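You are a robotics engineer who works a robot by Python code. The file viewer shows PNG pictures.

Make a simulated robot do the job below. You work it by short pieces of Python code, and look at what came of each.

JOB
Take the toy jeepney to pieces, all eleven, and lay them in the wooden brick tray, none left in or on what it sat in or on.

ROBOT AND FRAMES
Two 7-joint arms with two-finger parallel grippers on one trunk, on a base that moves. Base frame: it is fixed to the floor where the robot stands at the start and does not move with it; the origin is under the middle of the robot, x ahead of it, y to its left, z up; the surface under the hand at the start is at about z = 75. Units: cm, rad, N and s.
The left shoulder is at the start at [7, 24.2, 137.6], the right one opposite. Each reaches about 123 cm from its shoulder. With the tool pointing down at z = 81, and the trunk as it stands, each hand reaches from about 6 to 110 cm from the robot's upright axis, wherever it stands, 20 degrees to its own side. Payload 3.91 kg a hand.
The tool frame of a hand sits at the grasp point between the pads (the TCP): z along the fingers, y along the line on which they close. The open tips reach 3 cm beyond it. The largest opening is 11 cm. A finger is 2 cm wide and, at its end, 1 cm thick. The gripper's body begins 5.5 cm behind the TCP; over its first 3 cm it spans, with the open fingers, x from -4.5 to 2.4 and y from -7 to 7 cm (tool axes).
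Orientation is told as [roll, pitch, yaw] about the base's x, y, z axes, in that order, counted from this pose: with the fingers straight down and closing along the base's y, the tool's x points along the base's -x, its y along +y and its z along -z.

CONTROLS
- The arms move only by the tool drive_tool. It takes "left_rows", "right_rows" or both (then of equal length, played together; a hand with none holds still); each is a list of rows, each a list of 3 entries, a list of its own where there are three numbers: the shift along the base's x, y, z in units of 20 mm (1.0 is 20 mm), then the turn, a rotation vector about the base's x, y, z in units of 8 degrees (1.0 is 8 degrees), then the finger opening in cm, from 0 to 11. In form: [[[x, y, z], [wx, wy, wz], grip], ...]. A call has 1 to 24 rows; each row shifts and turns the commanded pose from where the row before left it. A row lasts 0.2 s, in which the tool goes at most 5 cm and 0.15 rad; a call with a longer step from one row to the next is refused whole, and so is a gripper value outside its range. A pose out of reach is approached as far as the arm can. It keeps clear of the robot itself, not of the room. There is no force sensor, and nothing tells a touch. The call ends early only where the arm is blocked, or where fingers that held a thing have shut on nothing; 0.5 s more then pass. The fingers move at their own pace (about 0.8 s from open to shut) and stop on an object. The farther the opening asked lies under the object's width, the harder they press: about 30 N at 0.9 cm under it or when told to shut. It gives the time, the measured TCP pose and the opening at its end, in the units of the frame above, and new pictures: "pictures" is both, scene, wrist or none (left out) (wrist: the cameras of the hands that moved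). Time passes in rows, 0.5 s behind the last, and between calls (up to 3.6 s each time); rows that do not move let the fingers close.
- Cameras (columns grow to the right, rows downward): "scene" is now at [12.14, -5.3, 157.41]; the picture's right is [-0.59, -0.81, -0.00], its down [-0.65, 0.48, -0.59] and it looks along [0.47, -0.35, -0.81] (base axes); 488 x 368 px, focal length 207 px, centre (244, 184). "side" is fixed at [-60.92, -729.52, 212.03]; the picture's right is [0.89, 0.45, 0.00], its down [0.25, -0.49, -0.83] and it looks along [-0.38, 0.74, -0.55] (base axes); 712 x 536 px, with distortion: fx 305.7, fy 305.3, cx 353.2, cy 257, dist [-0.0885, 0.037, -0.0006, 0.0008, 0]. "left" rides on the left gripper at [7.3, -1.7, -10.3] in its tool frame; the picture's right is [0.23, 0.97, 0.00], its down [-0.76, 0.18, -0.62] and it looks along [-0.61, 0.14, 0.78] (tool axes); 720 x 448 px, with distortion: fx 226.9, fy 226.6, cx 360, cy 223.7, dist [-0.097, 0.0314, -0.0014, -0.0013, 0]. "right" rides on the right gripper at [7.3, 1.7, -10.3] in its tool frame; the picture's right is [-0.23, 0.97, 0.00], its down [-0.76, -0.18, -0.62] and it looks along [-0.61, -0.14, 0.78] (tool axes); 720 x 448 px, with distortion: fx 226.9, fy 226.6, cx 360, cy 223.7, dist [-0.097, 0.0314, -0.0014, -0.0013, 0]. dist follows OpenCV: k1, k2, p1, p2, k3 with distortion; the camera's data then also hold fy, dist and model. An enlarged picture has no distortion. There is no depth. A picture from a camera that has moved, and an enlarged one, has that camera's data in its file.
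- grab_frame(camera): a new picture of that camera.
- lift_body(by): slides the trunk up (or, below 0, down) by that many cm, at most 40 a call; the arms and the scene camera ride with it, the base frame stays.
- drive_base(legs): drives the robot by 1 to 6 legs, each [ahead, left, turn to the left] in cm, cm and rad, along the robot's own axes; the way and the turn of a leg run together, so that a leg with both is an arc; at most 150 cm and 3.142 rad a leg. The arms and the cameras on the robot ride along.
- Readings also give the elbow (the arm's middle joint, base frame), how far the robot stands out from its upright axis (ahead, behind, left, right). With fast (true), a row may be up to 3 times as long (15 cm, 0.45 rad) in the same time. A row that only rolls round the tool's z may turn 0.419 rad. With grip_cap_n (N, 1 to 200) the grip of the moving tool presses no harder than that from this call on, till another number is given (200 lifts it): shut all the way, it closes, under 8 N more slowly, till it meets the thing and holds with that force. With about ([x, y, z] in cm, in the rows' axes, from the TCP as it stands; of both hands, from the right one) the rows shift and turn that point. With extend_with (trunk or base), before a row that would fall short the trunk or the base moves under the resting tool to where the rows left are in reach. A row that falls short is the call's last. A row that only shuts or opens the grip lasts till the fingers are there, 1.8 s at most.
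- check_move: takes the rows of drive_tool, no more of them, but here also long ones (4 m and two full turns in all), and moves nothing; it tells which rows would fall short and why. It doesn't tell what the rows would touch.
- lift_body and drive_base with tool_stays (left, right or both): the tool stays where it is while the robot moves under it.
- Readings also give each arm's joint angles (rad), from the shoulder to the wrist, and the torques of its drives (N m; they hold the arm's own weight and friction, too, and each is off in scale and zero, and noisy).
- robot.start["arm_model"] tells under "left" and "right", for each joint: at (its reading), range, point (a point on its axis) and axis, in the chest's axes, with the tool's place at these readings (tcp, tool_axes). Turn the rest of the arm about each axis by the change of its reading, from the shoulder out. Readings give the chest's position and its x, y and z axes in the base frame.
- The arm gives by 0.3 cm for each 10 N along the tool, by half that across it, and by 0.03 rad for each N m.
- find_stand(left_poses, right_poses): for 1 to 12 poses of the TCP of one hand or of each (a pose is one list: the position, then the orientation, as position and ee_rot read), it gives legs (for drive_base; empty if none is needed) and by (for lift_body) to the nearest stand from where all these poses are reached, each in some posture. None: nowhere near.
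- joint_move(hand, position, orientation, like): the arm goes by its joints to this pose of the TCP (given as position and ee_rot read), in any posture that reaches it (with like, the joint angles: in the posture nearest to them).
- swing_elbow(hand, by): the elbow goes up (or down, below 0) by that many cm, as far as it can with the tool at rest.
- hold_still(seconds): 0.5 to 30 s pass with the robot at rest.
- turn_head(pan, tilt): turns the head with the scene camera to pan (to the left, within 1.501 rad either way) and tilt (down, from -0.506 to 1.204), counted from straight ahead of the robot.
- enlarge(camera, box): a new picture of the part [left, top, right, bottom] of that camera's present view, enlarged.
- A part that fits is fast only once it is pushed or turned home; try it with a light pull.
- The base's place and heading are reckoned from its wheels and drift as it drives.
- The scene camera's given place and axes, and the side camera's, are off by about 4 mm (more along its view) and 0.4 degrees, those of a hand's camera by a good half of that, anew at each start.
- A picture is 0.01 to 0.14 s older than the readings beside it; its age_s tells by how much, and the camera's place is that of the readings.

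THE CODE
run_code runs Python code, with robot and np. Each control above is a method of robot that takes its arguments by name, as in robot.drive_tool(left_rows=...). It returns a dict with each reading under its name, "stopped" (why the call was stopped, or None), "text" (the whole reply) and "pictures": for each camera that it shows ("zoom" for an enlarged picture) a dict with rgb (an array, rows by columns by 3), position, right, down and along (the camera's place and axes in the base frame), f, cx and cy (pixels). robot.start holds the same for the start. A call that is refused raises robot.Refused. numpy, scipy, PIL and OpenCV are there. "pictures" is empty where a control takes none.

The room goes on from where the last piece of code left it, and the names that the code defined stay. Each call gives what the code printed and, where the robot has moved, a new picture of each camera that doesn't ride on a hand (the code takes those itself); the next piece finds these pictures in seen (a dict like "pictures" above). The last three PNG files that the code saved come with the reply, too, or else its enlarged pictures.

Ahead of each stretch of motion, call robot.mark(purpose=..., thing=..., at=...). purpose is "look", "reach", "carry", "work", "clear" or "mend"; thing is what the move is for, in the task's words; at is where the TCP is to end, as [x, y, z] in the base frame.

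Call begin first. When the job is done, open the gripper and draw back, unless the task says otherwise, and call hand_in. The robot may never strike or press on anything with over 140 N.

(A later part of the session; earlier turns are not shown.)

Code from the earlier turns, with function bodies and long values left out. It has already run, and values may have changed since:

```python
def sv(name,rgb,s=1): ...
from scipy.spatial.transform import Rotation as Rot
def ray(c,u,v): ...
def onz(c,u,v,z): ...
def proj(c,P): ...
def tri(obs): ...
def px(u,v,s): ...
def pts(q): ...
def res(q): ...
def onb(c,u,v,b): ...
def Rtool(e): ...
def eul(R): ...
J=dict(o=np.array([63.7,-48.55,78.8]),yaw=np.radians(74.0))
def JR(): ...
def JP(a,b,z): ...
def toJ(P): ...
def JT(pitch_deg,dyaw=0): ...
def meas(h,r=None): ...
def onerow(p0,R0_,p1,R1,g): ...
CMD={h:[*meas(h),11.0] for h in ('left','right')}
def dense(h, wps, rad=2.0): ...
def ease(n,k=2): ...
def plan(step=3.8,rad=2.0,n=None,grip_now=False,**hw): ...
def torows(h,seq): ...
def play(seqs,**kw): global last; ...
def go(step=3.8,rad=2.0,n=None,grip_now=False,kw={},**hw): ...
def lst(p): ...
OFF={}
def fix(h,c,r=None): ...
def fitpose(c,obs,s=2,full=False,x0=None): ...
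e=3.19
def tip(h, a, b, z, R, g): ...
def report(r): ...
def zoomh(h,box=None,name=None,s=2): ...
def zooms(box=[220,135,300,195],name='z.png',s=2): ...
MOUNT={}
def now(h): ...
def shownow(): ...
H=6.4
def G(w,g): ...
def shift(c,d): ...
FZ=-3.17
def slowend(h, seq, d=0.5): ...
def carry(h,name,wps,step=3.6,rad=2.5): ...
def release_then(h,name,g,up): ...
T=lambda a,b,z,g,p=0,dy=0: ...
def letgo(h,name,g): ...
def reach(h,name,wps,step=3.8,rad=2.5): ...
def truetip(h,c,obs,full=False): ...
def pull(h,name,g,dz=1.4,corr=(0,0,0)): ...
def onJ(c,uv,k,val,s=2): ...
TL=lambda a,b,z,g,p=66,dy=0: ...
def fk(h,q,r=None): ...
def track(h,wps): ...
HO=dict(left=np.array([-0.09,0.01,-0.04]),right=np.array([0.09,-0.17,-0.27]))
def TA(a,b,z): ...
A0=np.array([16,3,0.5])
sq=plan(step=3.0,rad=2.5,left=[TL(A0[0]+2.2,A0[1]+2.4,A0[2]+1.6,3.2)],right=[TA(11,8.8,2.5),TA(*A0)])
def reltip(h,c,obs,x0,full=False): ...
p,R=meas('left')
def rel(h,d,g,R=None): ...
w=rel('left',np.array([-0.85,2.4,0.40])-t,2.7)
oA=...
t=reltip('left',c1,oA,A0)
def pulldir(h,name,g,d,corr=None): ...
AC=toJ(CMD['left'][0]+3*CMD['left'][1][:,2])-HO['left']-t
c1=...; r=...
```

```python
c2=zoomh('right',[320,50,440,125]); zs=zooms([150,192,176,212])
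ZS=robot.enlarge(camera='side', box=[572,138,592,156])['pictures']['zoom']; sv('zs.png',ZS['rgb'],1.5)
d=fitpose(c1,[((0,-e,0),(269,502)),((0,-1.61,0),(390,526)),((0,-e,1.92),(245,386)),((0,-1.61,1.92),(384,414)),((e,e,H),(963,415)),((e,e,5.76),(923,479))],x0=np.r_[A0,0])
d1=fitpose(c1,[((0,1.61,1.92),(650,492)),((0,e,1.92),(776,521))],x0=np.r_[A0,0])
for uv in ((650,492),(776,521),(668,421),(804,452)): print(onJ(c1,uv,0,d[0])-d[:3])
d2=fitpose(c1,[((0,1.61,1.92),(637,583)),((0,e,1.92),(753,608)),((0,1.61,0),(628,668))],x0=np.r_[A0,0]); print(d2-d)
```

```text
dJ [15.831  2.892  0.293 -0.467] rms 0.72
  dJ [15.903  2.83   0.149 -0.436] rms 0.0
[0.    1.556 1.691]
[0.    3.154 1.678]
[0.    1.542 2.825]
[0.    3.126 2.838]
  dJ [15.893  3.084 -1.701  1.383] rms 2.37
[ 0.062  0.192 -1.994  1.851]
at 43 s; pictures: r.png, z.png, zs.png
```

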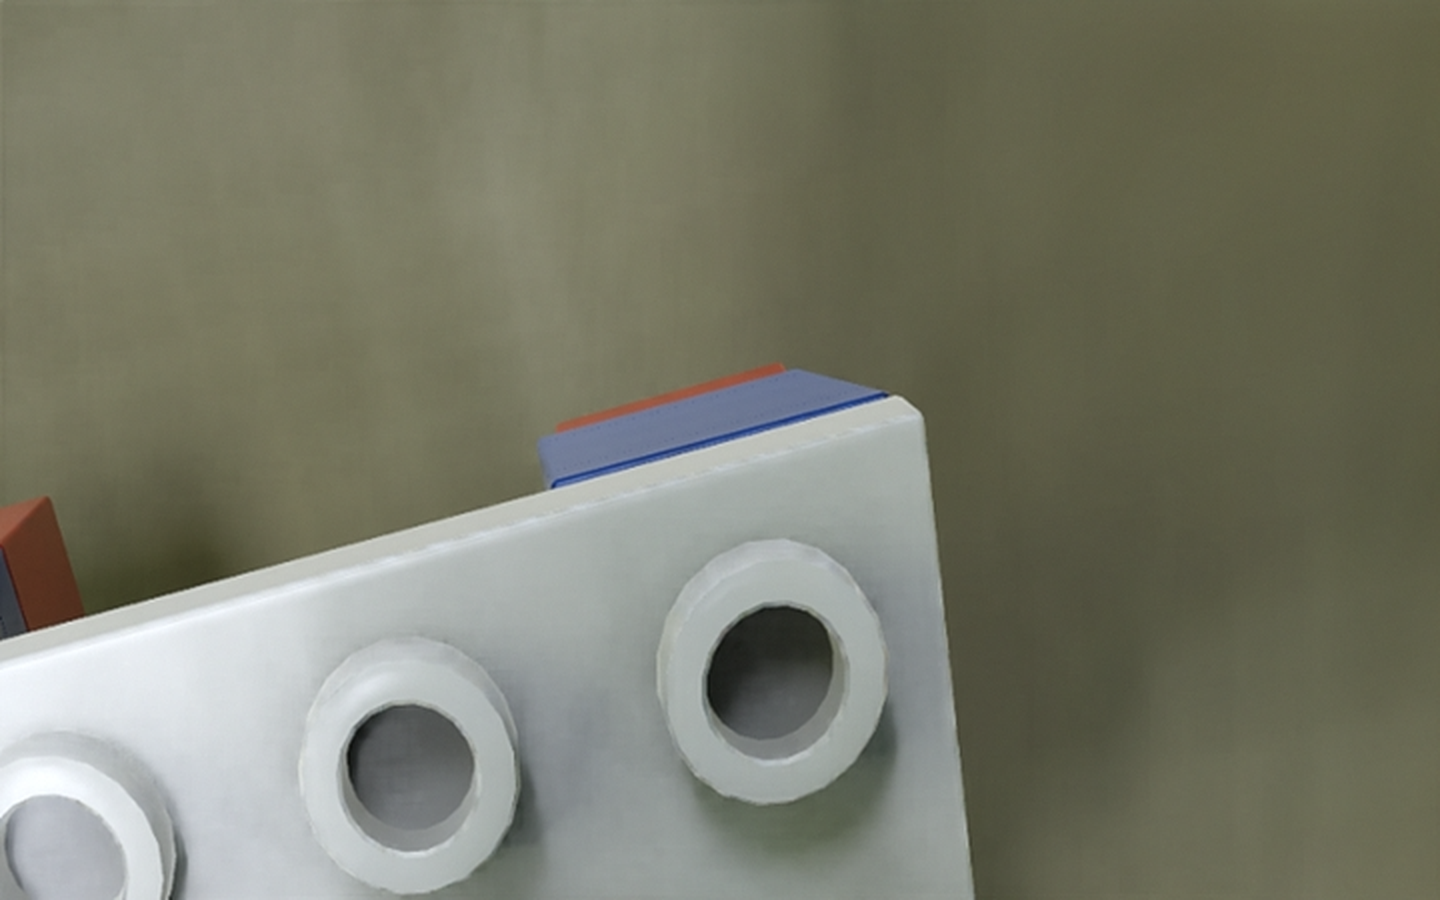

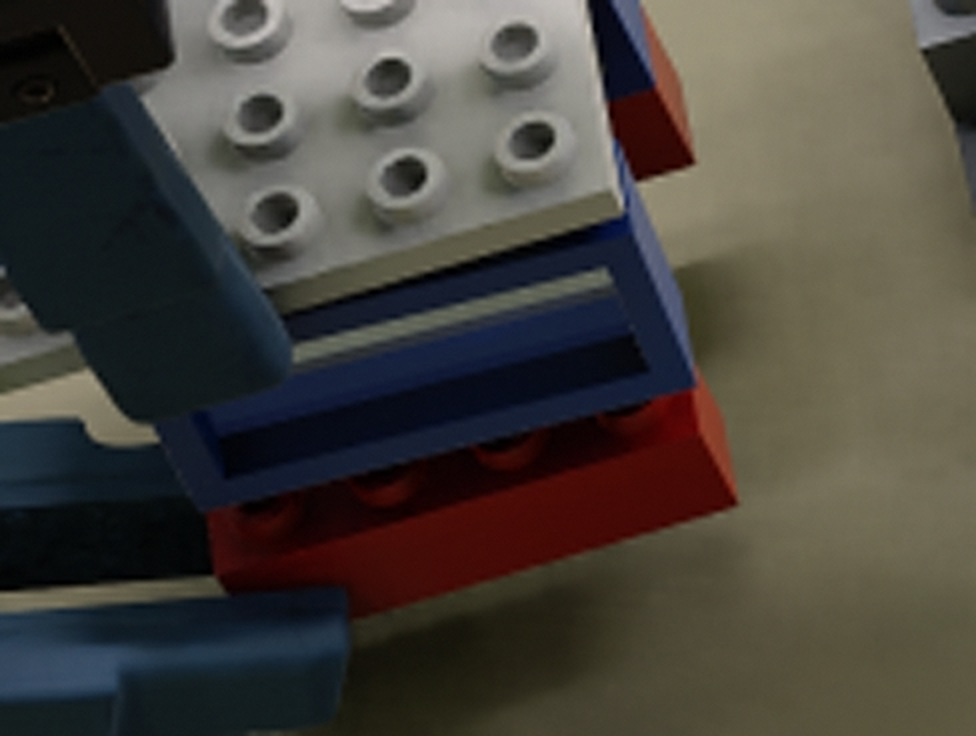

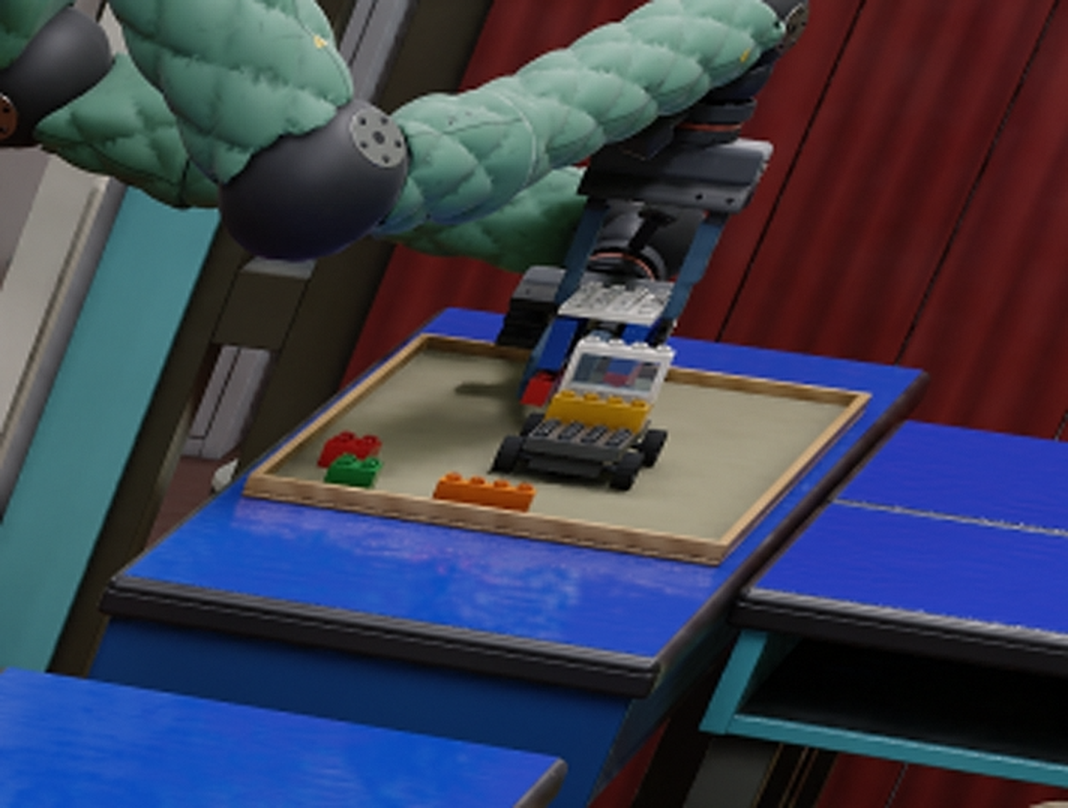

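```python
r=carry('left','near red brick of the jeepney',[TL(15.7,6.5,-1.2,0,63),TL(15.6,10.5,-1.3,0,57),TL(15.6,10.5,FZ+0.87,0,57)],step=2.2,rad=1.0)
if not r['stopped']:
    letgo('left','near red brick of the jeepney',3.0)
    c3=zoomh('left',[220,60,520,248],name='l0.png',s=1)
    r=reach('left','near blue window of the jeepney',[TL(17.6,10.5,0.6,3,59),TL(18.6,7.5,2.8,3,64),TL(AC[0]+1.6,AC[1]+2.35,AC[2]+2.9,3,66)],step=2.6,rad=1.5)
    zooms([125,175,189,223]); c1=zoomh('left',[220,60,520,248])
```

```text
t 44.3 stopped None
  left tip [15.44 10.74 -1.99] err [-0.15  0.26  0.3 ] rot err [-0.    0.35  0.35] open 1.49 tq [28.06, 15.07, 6.99, 10.88, 0.6, 0.29, 0.23]
  right tip [14.94  3.06  6.3 ] err [ 0.19 -0.03 -0.07] rot err [-0.17  0.06 -0.11] open 6.28 tq [52.57, 5.3, 10.66, 16.92, -0.02, 0.46, 0.26]
t 45.0 stopped None
  left tip [15.44 10.77 -2.01] err [-0.16  0.27  0.29] rot err [-0.16  0.01 -0.04] open 2.98 tq [27.82, 12.64, 8.1, 8.23, 0.84, 0.77, 0.27]
  right tip [14.94  3.07  6.29] err [ 0.2  -0.02 -0.08] rot err [-0.17  0.17 -0.11] open 6.28 tq [53.09, 5.2, 10.44, 17.86, -0.03, 0.46, 0.21]
t 46.7 stopped None
  left tip [17.55  5.25  3.16] err [-0.11  0.17 -0.12] rot err [-0.05 -0.17 -0.23] open 2.98 tq [34.31, 11.24, 10.03, 9.32, 0.99, 0.76, 0.37]
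  right tip [14.93  3.07  6.29] err [ 0.19 -0.02 -0.08] rot err [-0.17  0.17 -0.11] open 6.28 tq [52.85, 4.61, 10.73, 16.51, 0.13, 0.48, 0.27]
at 47 s; pictures: scene, side, l0.png, z.png, l.png
```

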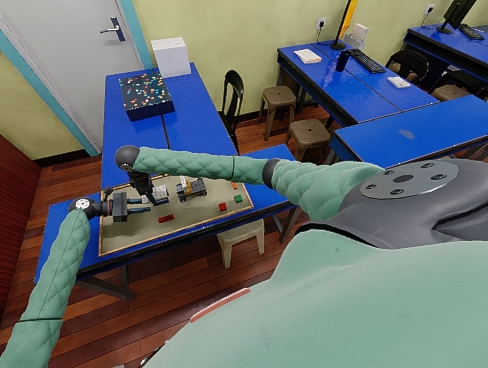

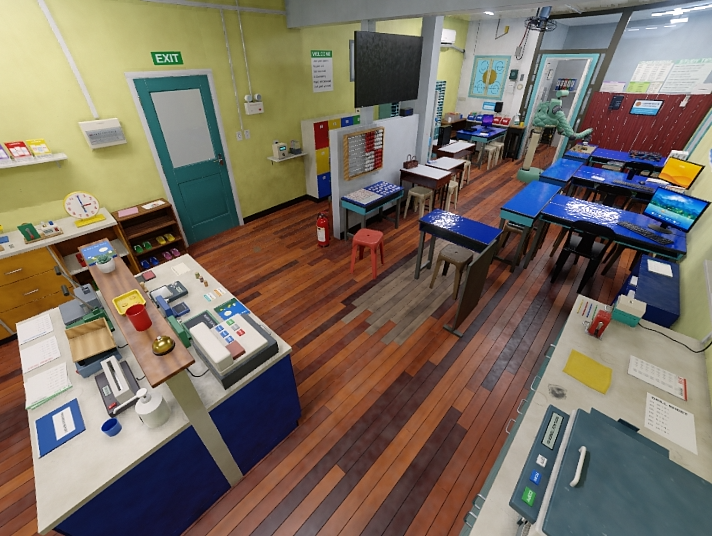

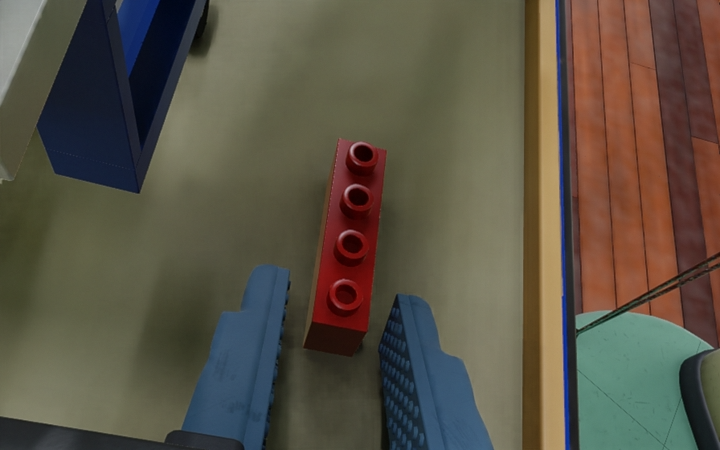

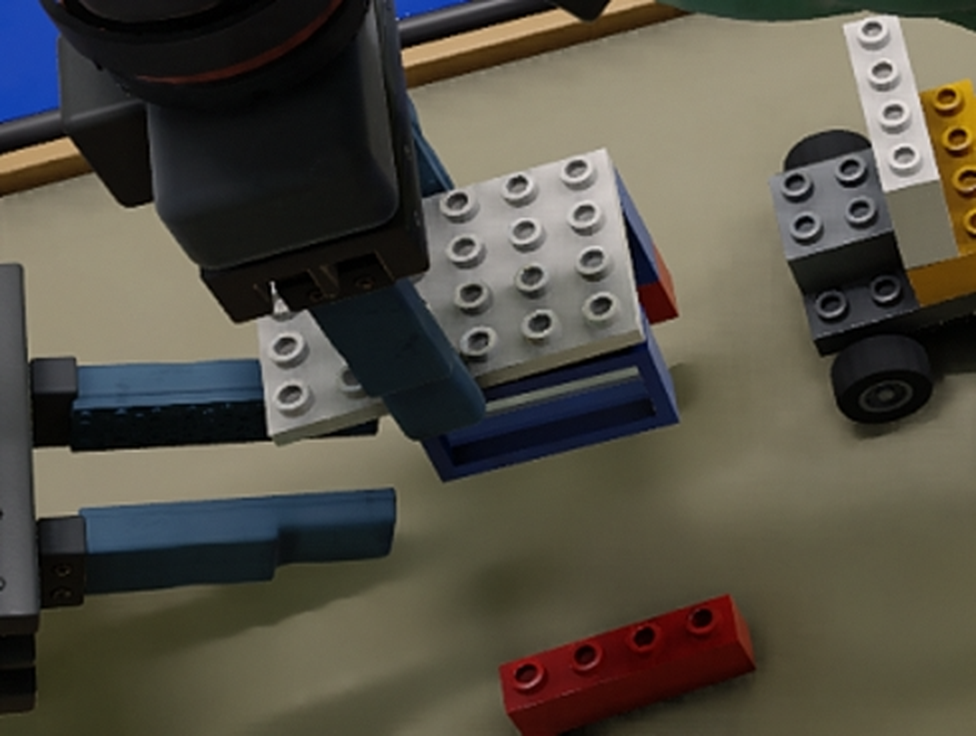

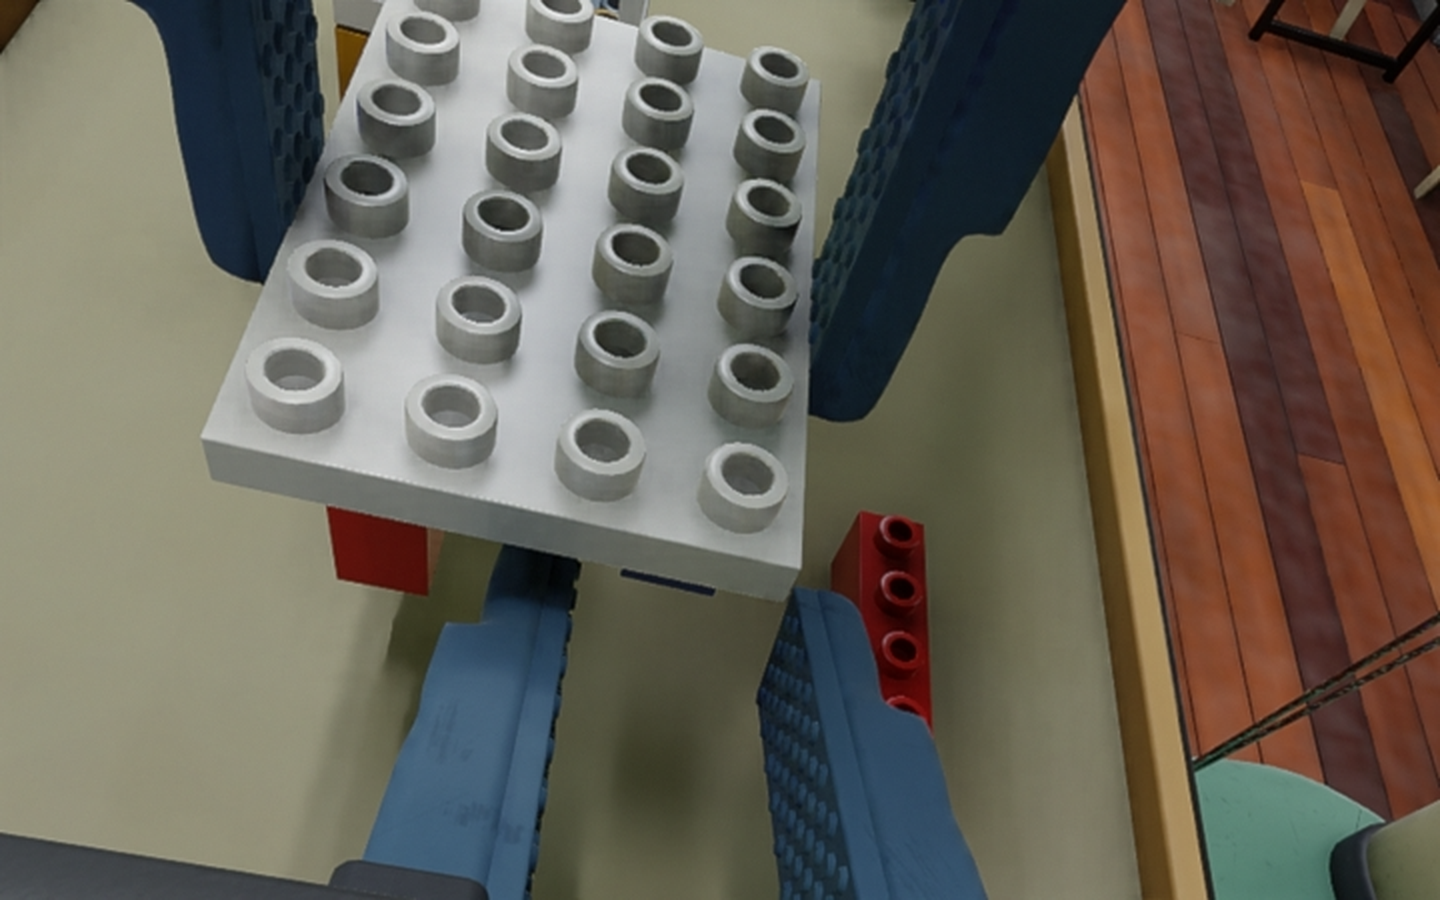

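```python
print('tip over laid red'); reltip('left',c3,[((0,-.79,1.92),(624,644)),((0,.79,1.92),(734,664)),((-6.38,-.79,1.92),(684,278)),((-6.38,.79,1.92),(774,300)),((0,-.79,0),(606,694)),((0,.79,0),(706,713))],[16,10.5,-3])
oA=[((0,-e,0),(337,579)),((0,-1.61,0),(428,597)),((e,-e,H),(201,437)),((e,e,H),(801,571)),((e,-e,5.76),(211,478)),((e,e,5.76),(784,601)),((-6.39,e,H),(820,81))]
t=reltip('left',c1,oA,A0)
w=rel('left',np.array([-0.7,2.37,2.72])-t,2.7)
robot.mark(purpose='reach',thing='near blue window of the jeepney',at=lst(w[0]))
r=go(step=1.3,left=[w])
print('cmd tip',toJ(CMD['left'][0]+3*CMD['left'][1][:,2])-HO['left'])
r=pulldir('left','near blue window of the jeepney',0.0,(0.1,0,-1.5))
zs=zooms([135,180,187,219]); c1=zoomh('left',[220,60,520,248])
```

```text
tip over laid red
  dJ [16.346 10.818 -3.372 -0.034] rms 0.99
  rel tip [-0.817 -0.078  1.17 ]
  dJ [15.874  2.871  0.428 -0.314] rms 1.15
  rel tip [1.642 2.323 2.894]
t 47.7 stopped None
  left tip [15.1   5.28  3.09] err [-0.22  0.15 -0.02] rot err [-0.02 -0.17 -0.23] open 2.68 tq [32.81, 12.4, 6.94, 10.46, 1.28, 1.06, 0.21]
  right tip [14.93  3.06  6.29] err [ 0.18 -0.03 -0.08] rot err [-0.17  0.06 -0.11] open 6.28 tq [53.49, 5.15, 10.06, 17.56, 0.08, 0.28, 0.27]
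cmd tip [15.316  5.115  3.12 ]
t 49.9 stopped None
  left tip [15.26  5.04  1.57] err [-0.16 -0.09 -0.04] rot err [-0.02 -0.11 -0.17] open 1.49 tq [33.84, 11.21, 10.94, 11.46, 1.21, 0.45, 0.48]
  right tip [14.93  3.05  6.3 ] err [ 0.18 -0.04 -0.07] rot err [-0.17  0.06 -0.11] open 6.28 tq [52.74, 5.59, 10.41, 17.17, -0.06, 0.42, 0.29]
at 50 s; pictures: scene, side, z.png, l.png
```

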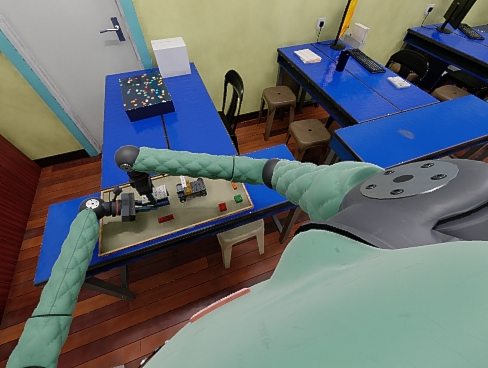

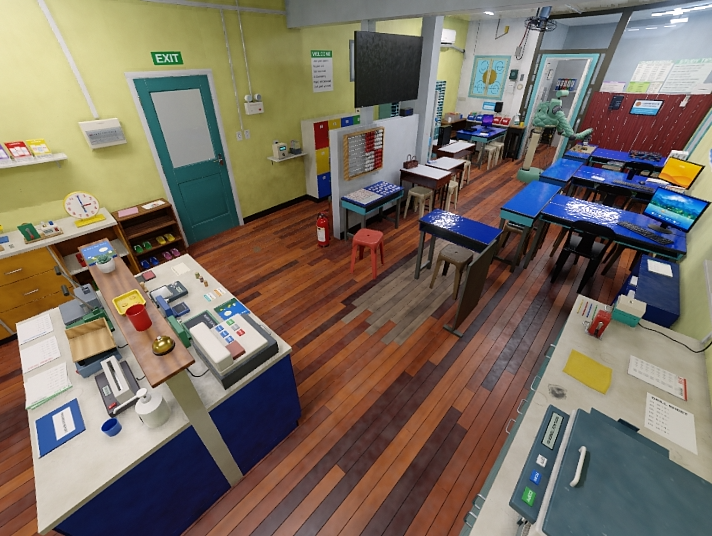

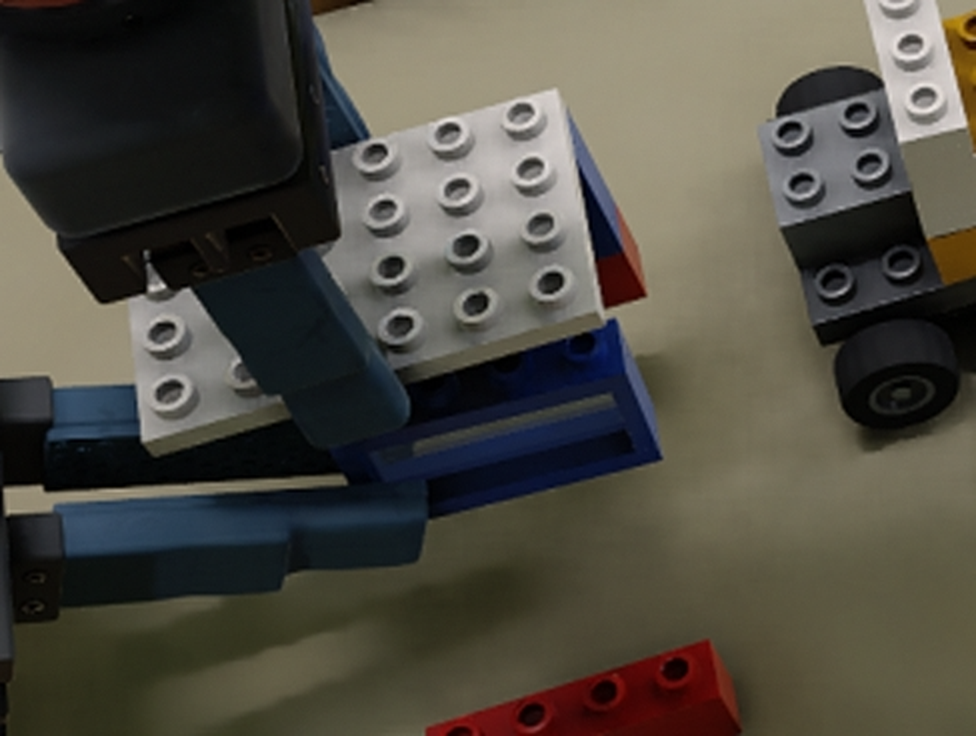

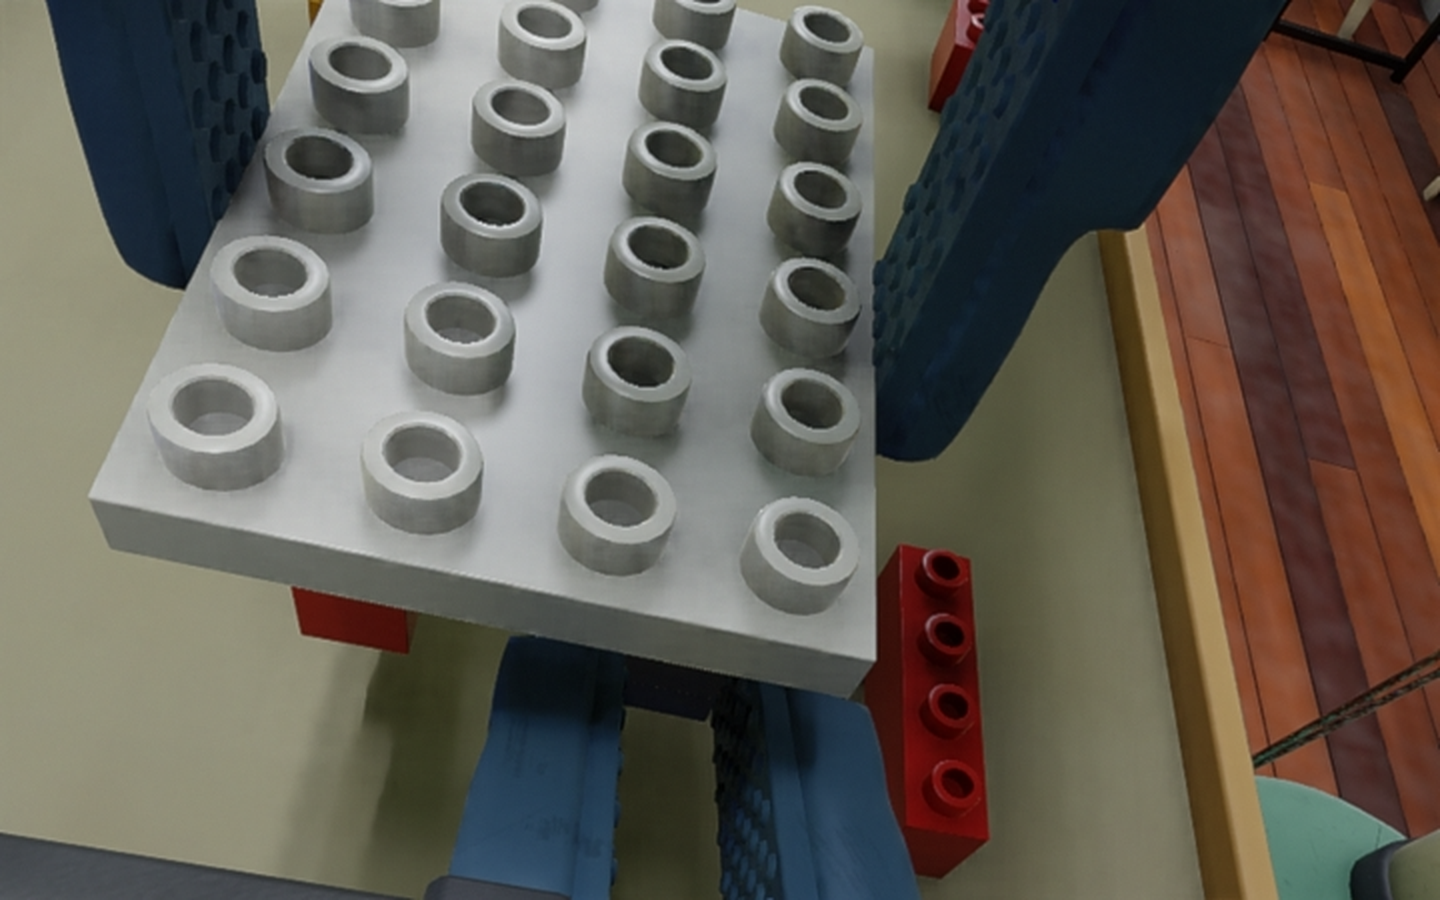

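```python
FZL=FZ-0.25
r=carry('left','near blue window of the jeepney',[TL(15.6,5.9,FZL+1.0,0,66)],step=1.6)
if not r['stopped']:
    letgo('left','near blue window of the jeepney',3.0)
    c3=zoomh('left',[220,60,520,248],name='l0.png',s=1)
    AC=np.array([16.02,2.74,0.40])
    r=reach('left','far red brick of the jeepney',[TL(18.8,5.9,-0.6,3),TL(19,2.5,1.6,3),TL(AC[0]+1.5,AC[1]-2.4,AC[2]+1.2,3)],step=2.6,rad=1.2)
    zooms([125,175,189,223]); c1=zoomh('left',[220,60,520,248])
```

```text
t 51.0 stopped None
  left tip [15.45  6.   -2.15] err [-0.14  0.1   0.24] rot err [-0.07  0.58 -0.01] open 1.49 tq [28.29, 13.82, 4.73, 5.16, -0.88, 0.34, 0.2]
  right tip [14.9   3.06  6.32] err [ 0.15 -0.03 -0.05] rot err [-0.17  0.06 -0.11] open 6.28 tq [52.1, 4.93, 10.41, 16.7, 0.06, 0.48, 0.16]
t 52.0 stopped None
  left tip [15.43  6.   -2.12] err [-0.16  0.1   0.26] rot err [-0.07  0.75 -0.07] open 3.01 tq [25.61, 12.76, 4.6, 4.89, -1.04, 0.61, 0.0]
  right tip [14.91  3.2   6.39] err [0.16 0.11 0.02] rot err [-0.17  0.06 -0.11] open 6.28 tq [52.79, 4.86, 11.54, 16.56, 0.15, 0.39, 0.04]
t 53.8 stopped None
  left tip [17.6   0.52  1.64] err [0.09 0.19 0.03] rot err [-0.23  0.18  0.01] open 3.01 tq [35.52, 9.96, 9.73, 9.9, 1.05, 0.69, 0.28]
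  right tip [14.91  3.16  6.38] err [0.16 0.06 0.01] rot err [-0.17  0.06 -0.11] open 6.28 tq [53.31, 4.59, 10.51, 17.77, 0.03, 0.28, 0.29]
at 54 s; pictures: scene, side, l0.png, z.png, l.png
```

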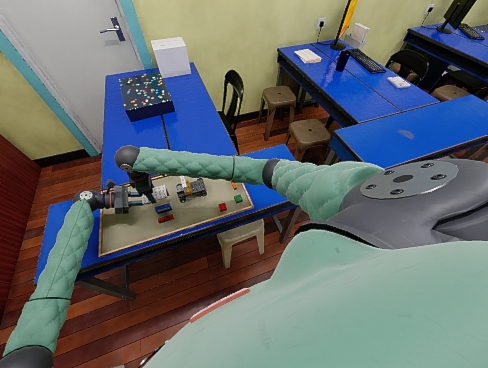

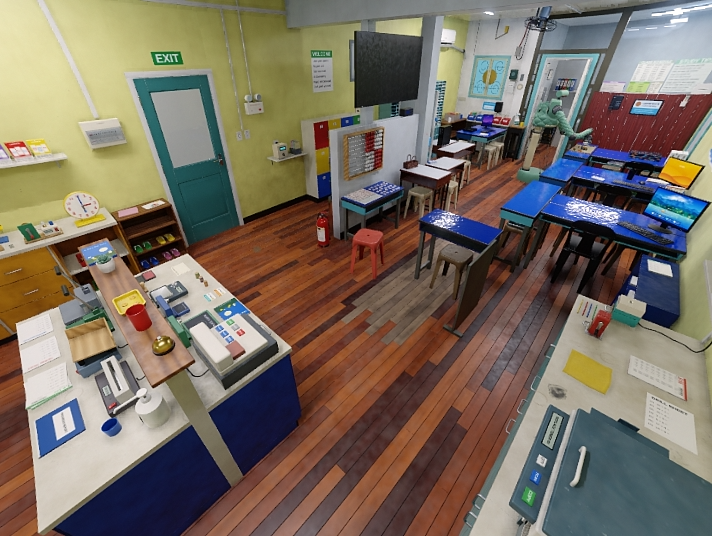

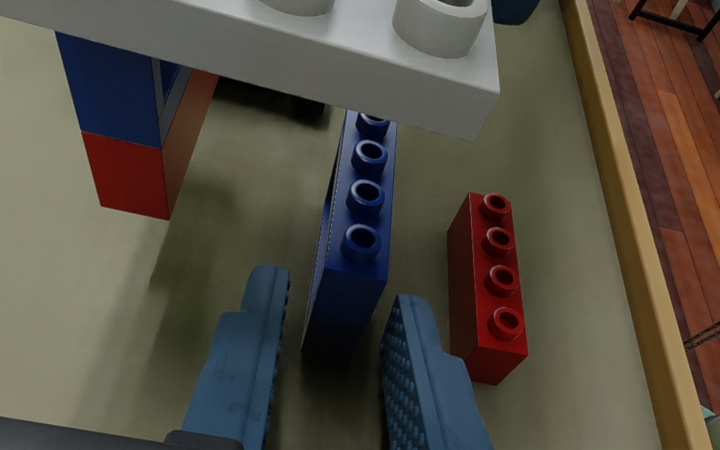

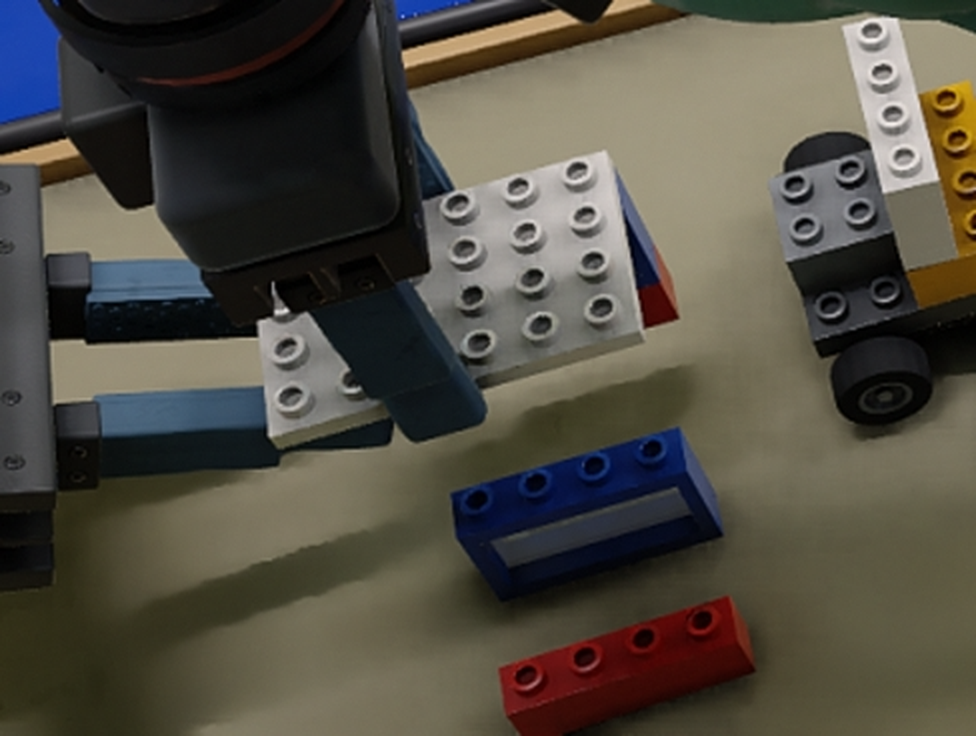

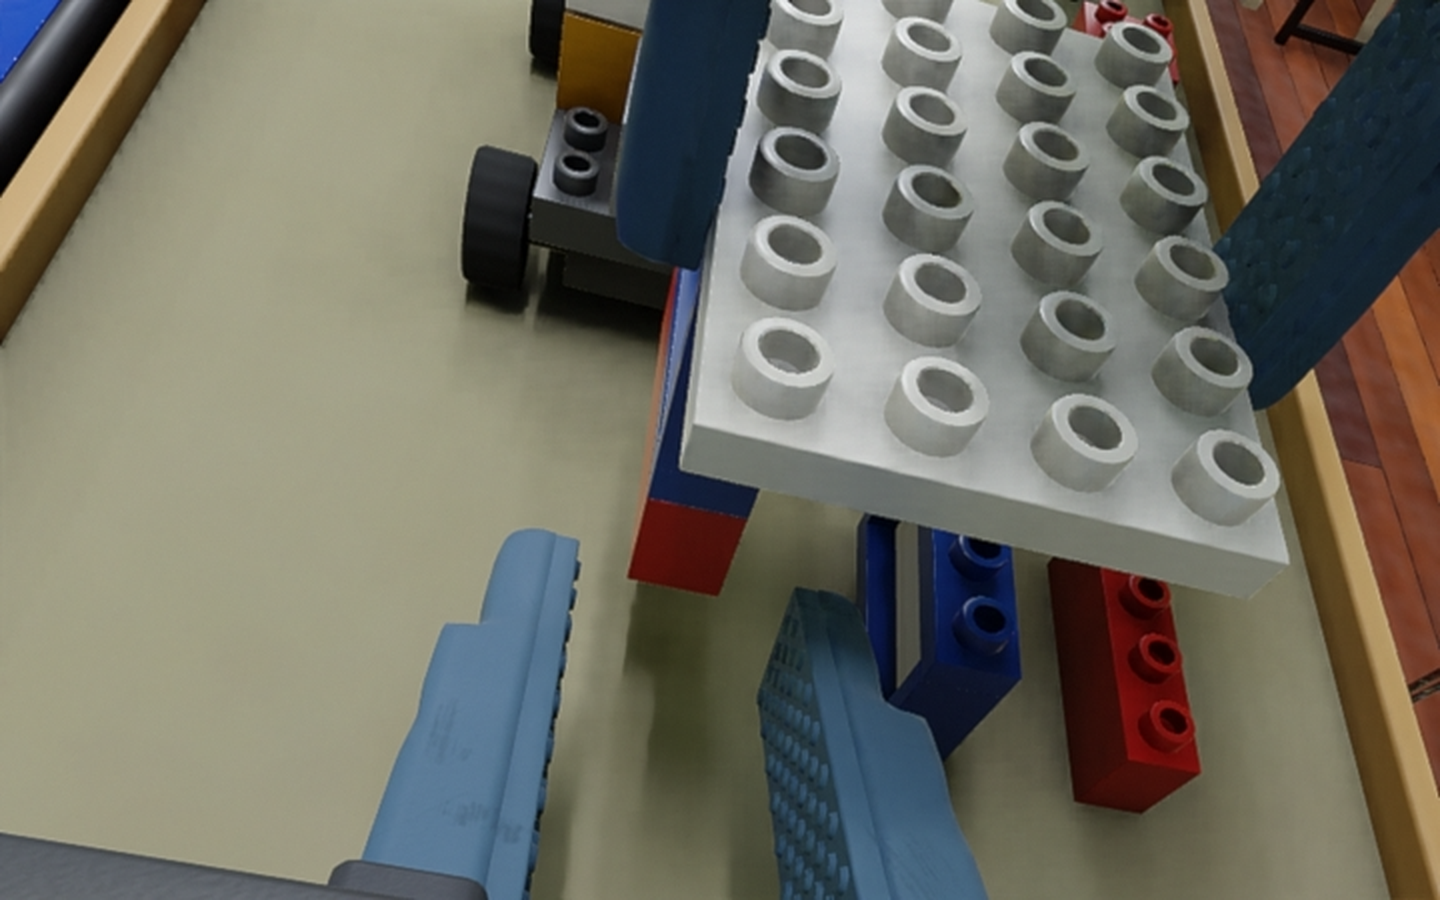

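```python
oA=[((0,-e,0),(628,577)),((0,-1.61,0),(719,596)),((0,-e,1.92),(647,497)),((0,-1.61,1.92),(748,519)),((e,-e,H),(692,425)),((e,e,H),(1290,566)),((e,-e,5.76),(680,470)),((e,e,5.76),(1244,599))]
t=reltip('left',c1,oA,A0)
w=rel('left',np.array([-0.85,-2.42,0.42])-t,2.7)
robot.mark(purpose='reach',thing='far red brick of the jeepney',at=lst(w[0]))
r=go(step=1.3,left=[w])
c3=zoomh('left',[220,60,520,248],name='l0.png',s=1)
r=pulldir('left','far red brick of the jeepney',0.0,(0.3,0,-1.3))
zs=zooms([135,180,187,219]); c1=zoomh('left',[220,60,520,248]); c2=zoomh('right',[240,50,440,175])
```

```text
dJ [15.807  3.055  0.293 -0.673] rms 0.98
  rel tip [ 1.789 -2.505  1.409]
t 54.9 stopped None
  left tip [14.83  0.71  0.63] err [-0.05  0.29  0.02] rot err [-0.16  0.06 -0.09] open 2.67 tq [34.09, 7.47, 8.37, 10.66, 1.1, 0.62, 0.13]
  right tip [14.9   3.16  6.39] err [0.15 0.07 0.02] rot err [-0.17  0.06 -0.11] open 6.28 tq [53.23, 5.01, 10.6, 17.21, -0.05, 0.45, 0.26]
t 57.2 stopped None
  left tip [15.    0.61 -0.69] err [-0.18  0.18 -0.01] rot err [-0.12  0.18 -0.13] open 1.51 tq [37.43, 8.44, 8.07, 10.68, 1.08, 0.9, 0.2]
  right tip [14.91  3.16  6.42] err [0.16 0.06 0.05] rot err [-0.17  0.06 -0.11] open 6.28 tq [53.35, 4.67, 10.41, 16.7, -0.02, 0.42, 0.27]
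at 57 s; pictures: scene, side, z.png, l.png, r.png
```

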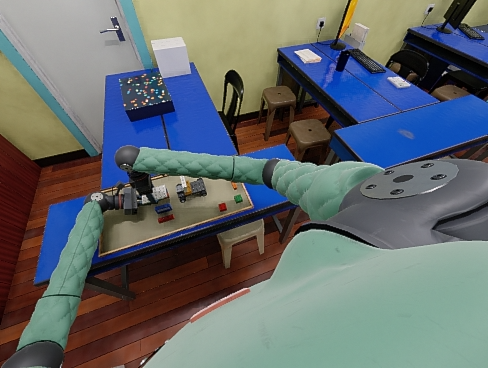

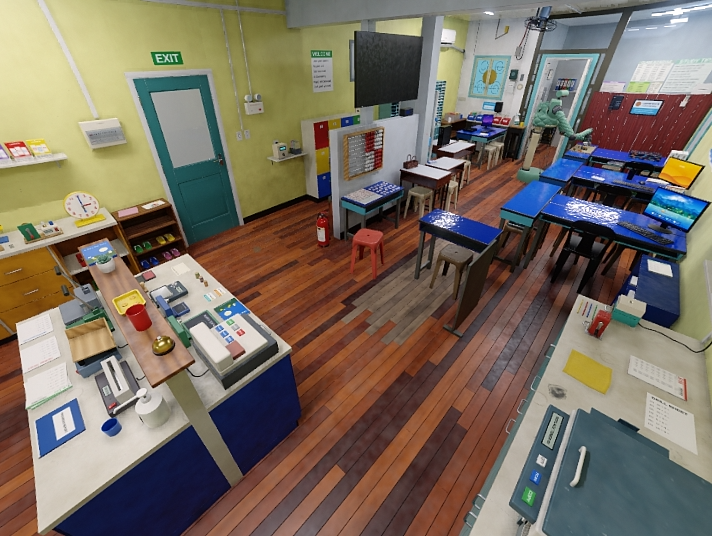

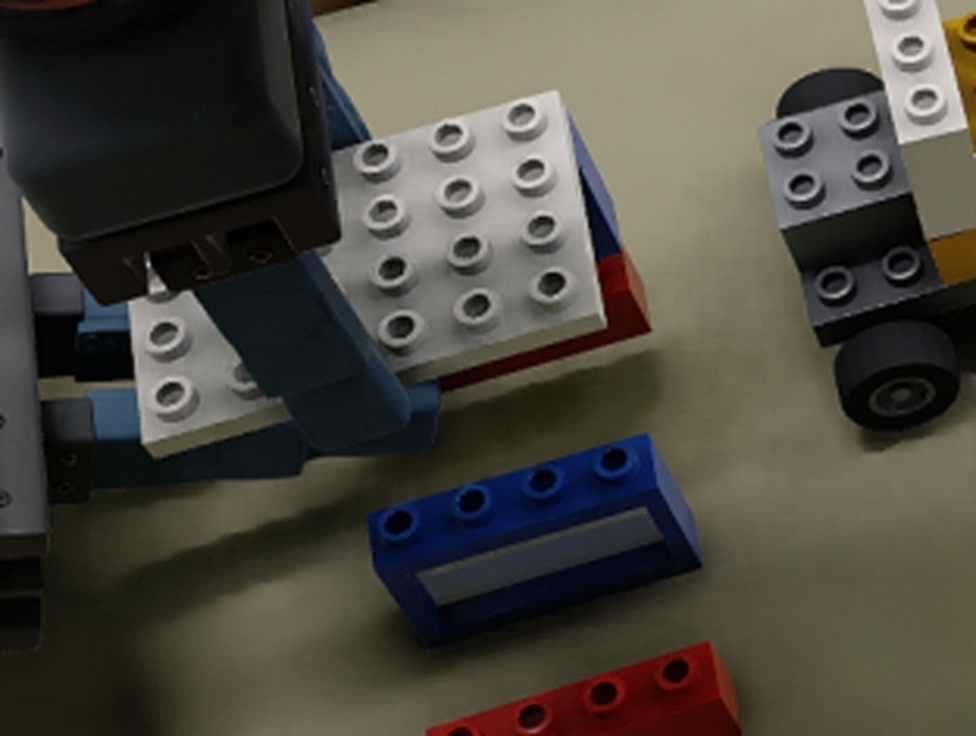

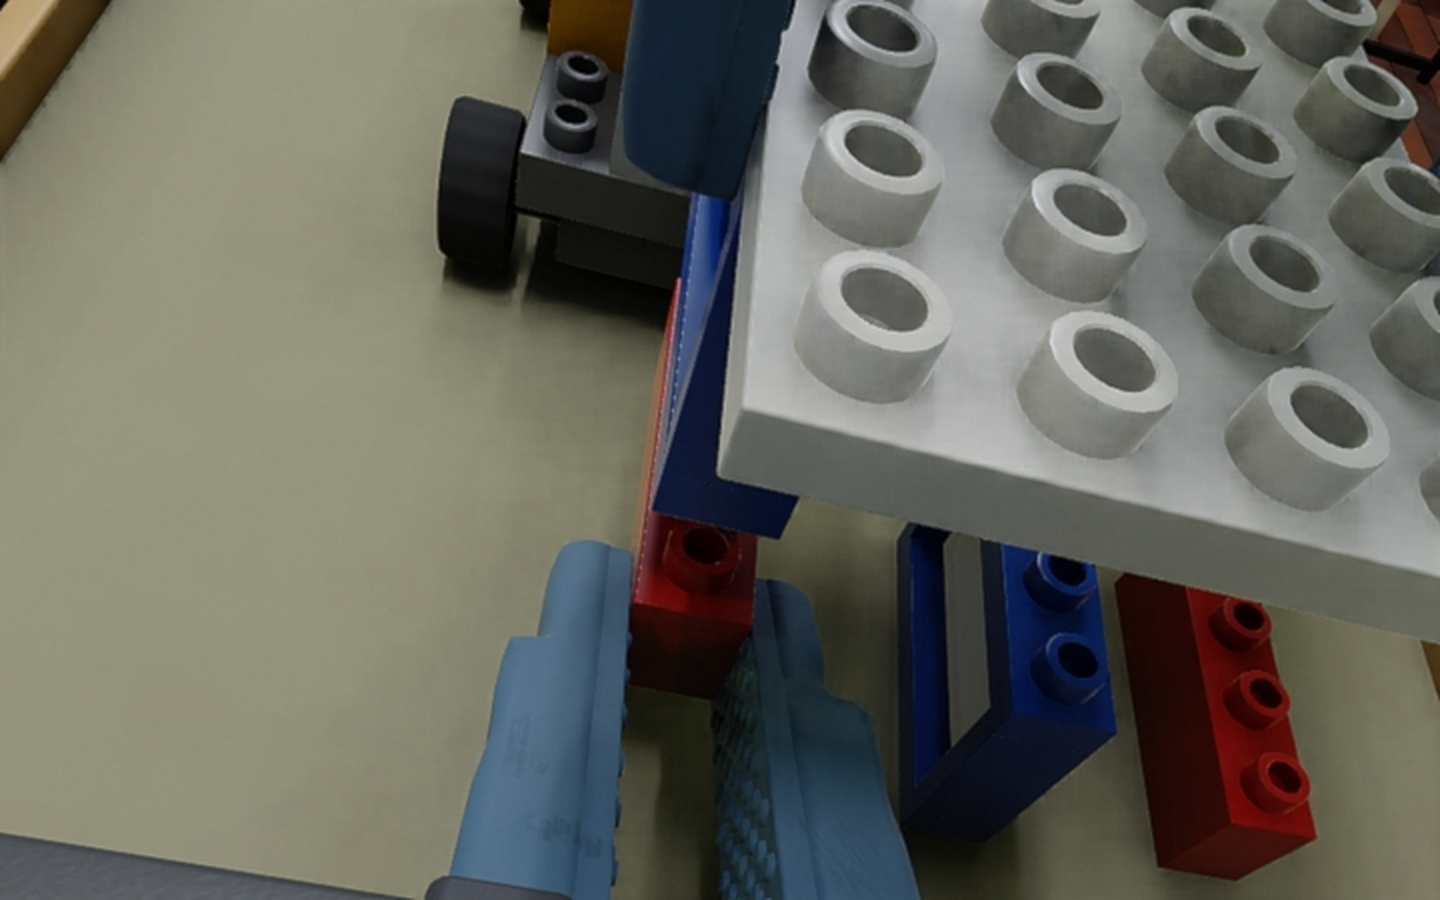

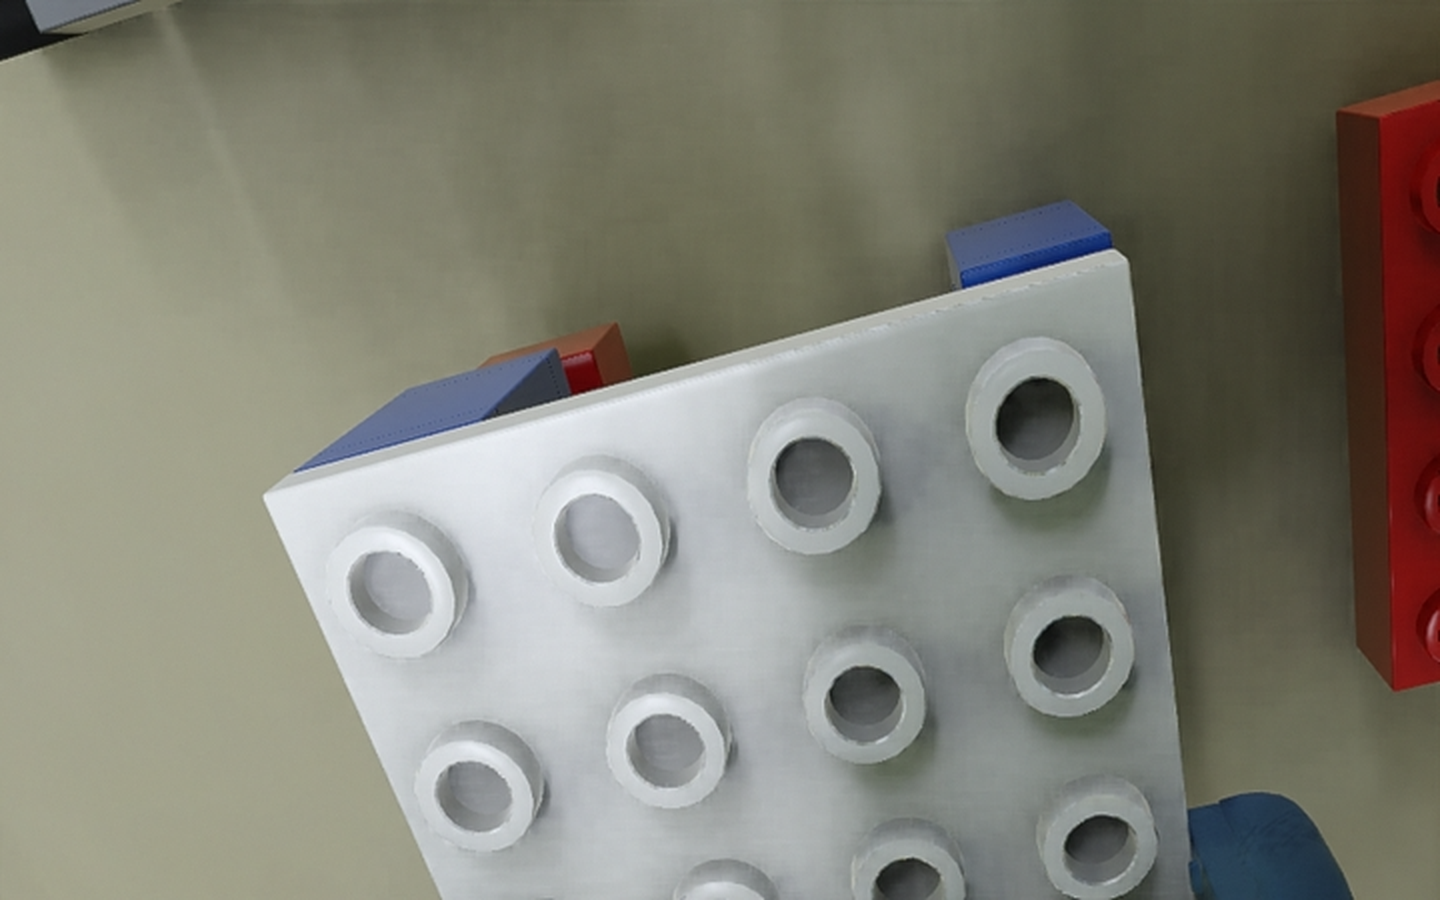

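```python
r=carry('left','far red brick of the jeepney',[TL(15.3,-0.8,-1.2,0,65),TL(15.6,-4.8,-1.3,0,62),TL(15.6,-4.8,FZ+0.92,0,62)],step=2.2,rad=1.0)
if not r['stopped']:
    letgo('left','far red brick of the jeepney',3.0)
    r=reach('left','far blue window of the jeepney',[TL(17.6,-4.8,0.6,3,63),TL(18.6,-1.8,2.8,3,65),TL(17.7,0.42,3.3,3,66),TL(15.25,0.42,3.1,2.8,66)],step=2.2,rad=1.0)
    zooms([125,170,189,218]); c1=zoomh('left',[220,60,520,248])
```

```text
t 58.4 stopped None
  left tip [15.53 -4.6  -2.25] err [-0.07  0.2  -0.01] rot err [-0.03  0.17 -0.17] open 1.51 tq [36.53, 6.36, 9.01, 6.5, 0.23, 0.2, 0.38]
  right tip [14.87  3.22  6.43] err [0.13 0.13 0.06] rot err [-0.17  0.06 -0.11] open 6.28 tq [52.53, 4.56, 9.97, 17.15, 0.08, 0.4, 0.23]
t 59.0 stopped None
  left tip [15.68 -4.62 -2.14] err [0.08 0.17 0.1 ] rot err [ 0.03  0.11 -0.33] open 2.99 tq [36.35, 7.35, 4.21, 8.91, 0.06, 0.6, 0.11]
  right tip [14.88  3.15  6.38] err [0.14 0.06 0.01] rot err [-0.17  0.06 -0.11] open 6.28 tq [52.56, 6.25, 11.1, 18.24, -0.01, 0.19, 0.29]
t 61.1 stopped None
  left tip [15.12  0.54  2.84] err [-0.13  0.11 -0.26] rot err [ 0.21 -0.05 -0.01] open 2.99 tq [35.21, 8.84, 8.41, 10.01, 1.07, 0.6, 0.13]
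  right tip [14.92  3.17  6.4 ] err [0.17 0.08 0.03] rot err [-0.17  0.06 -0.11] open 6.28 tq [51.87, 6.08, 10.78, 17.31, -0.03, 0.35, 0.3]
at 61 s; pictures: scene, side, z.png, l.png
```

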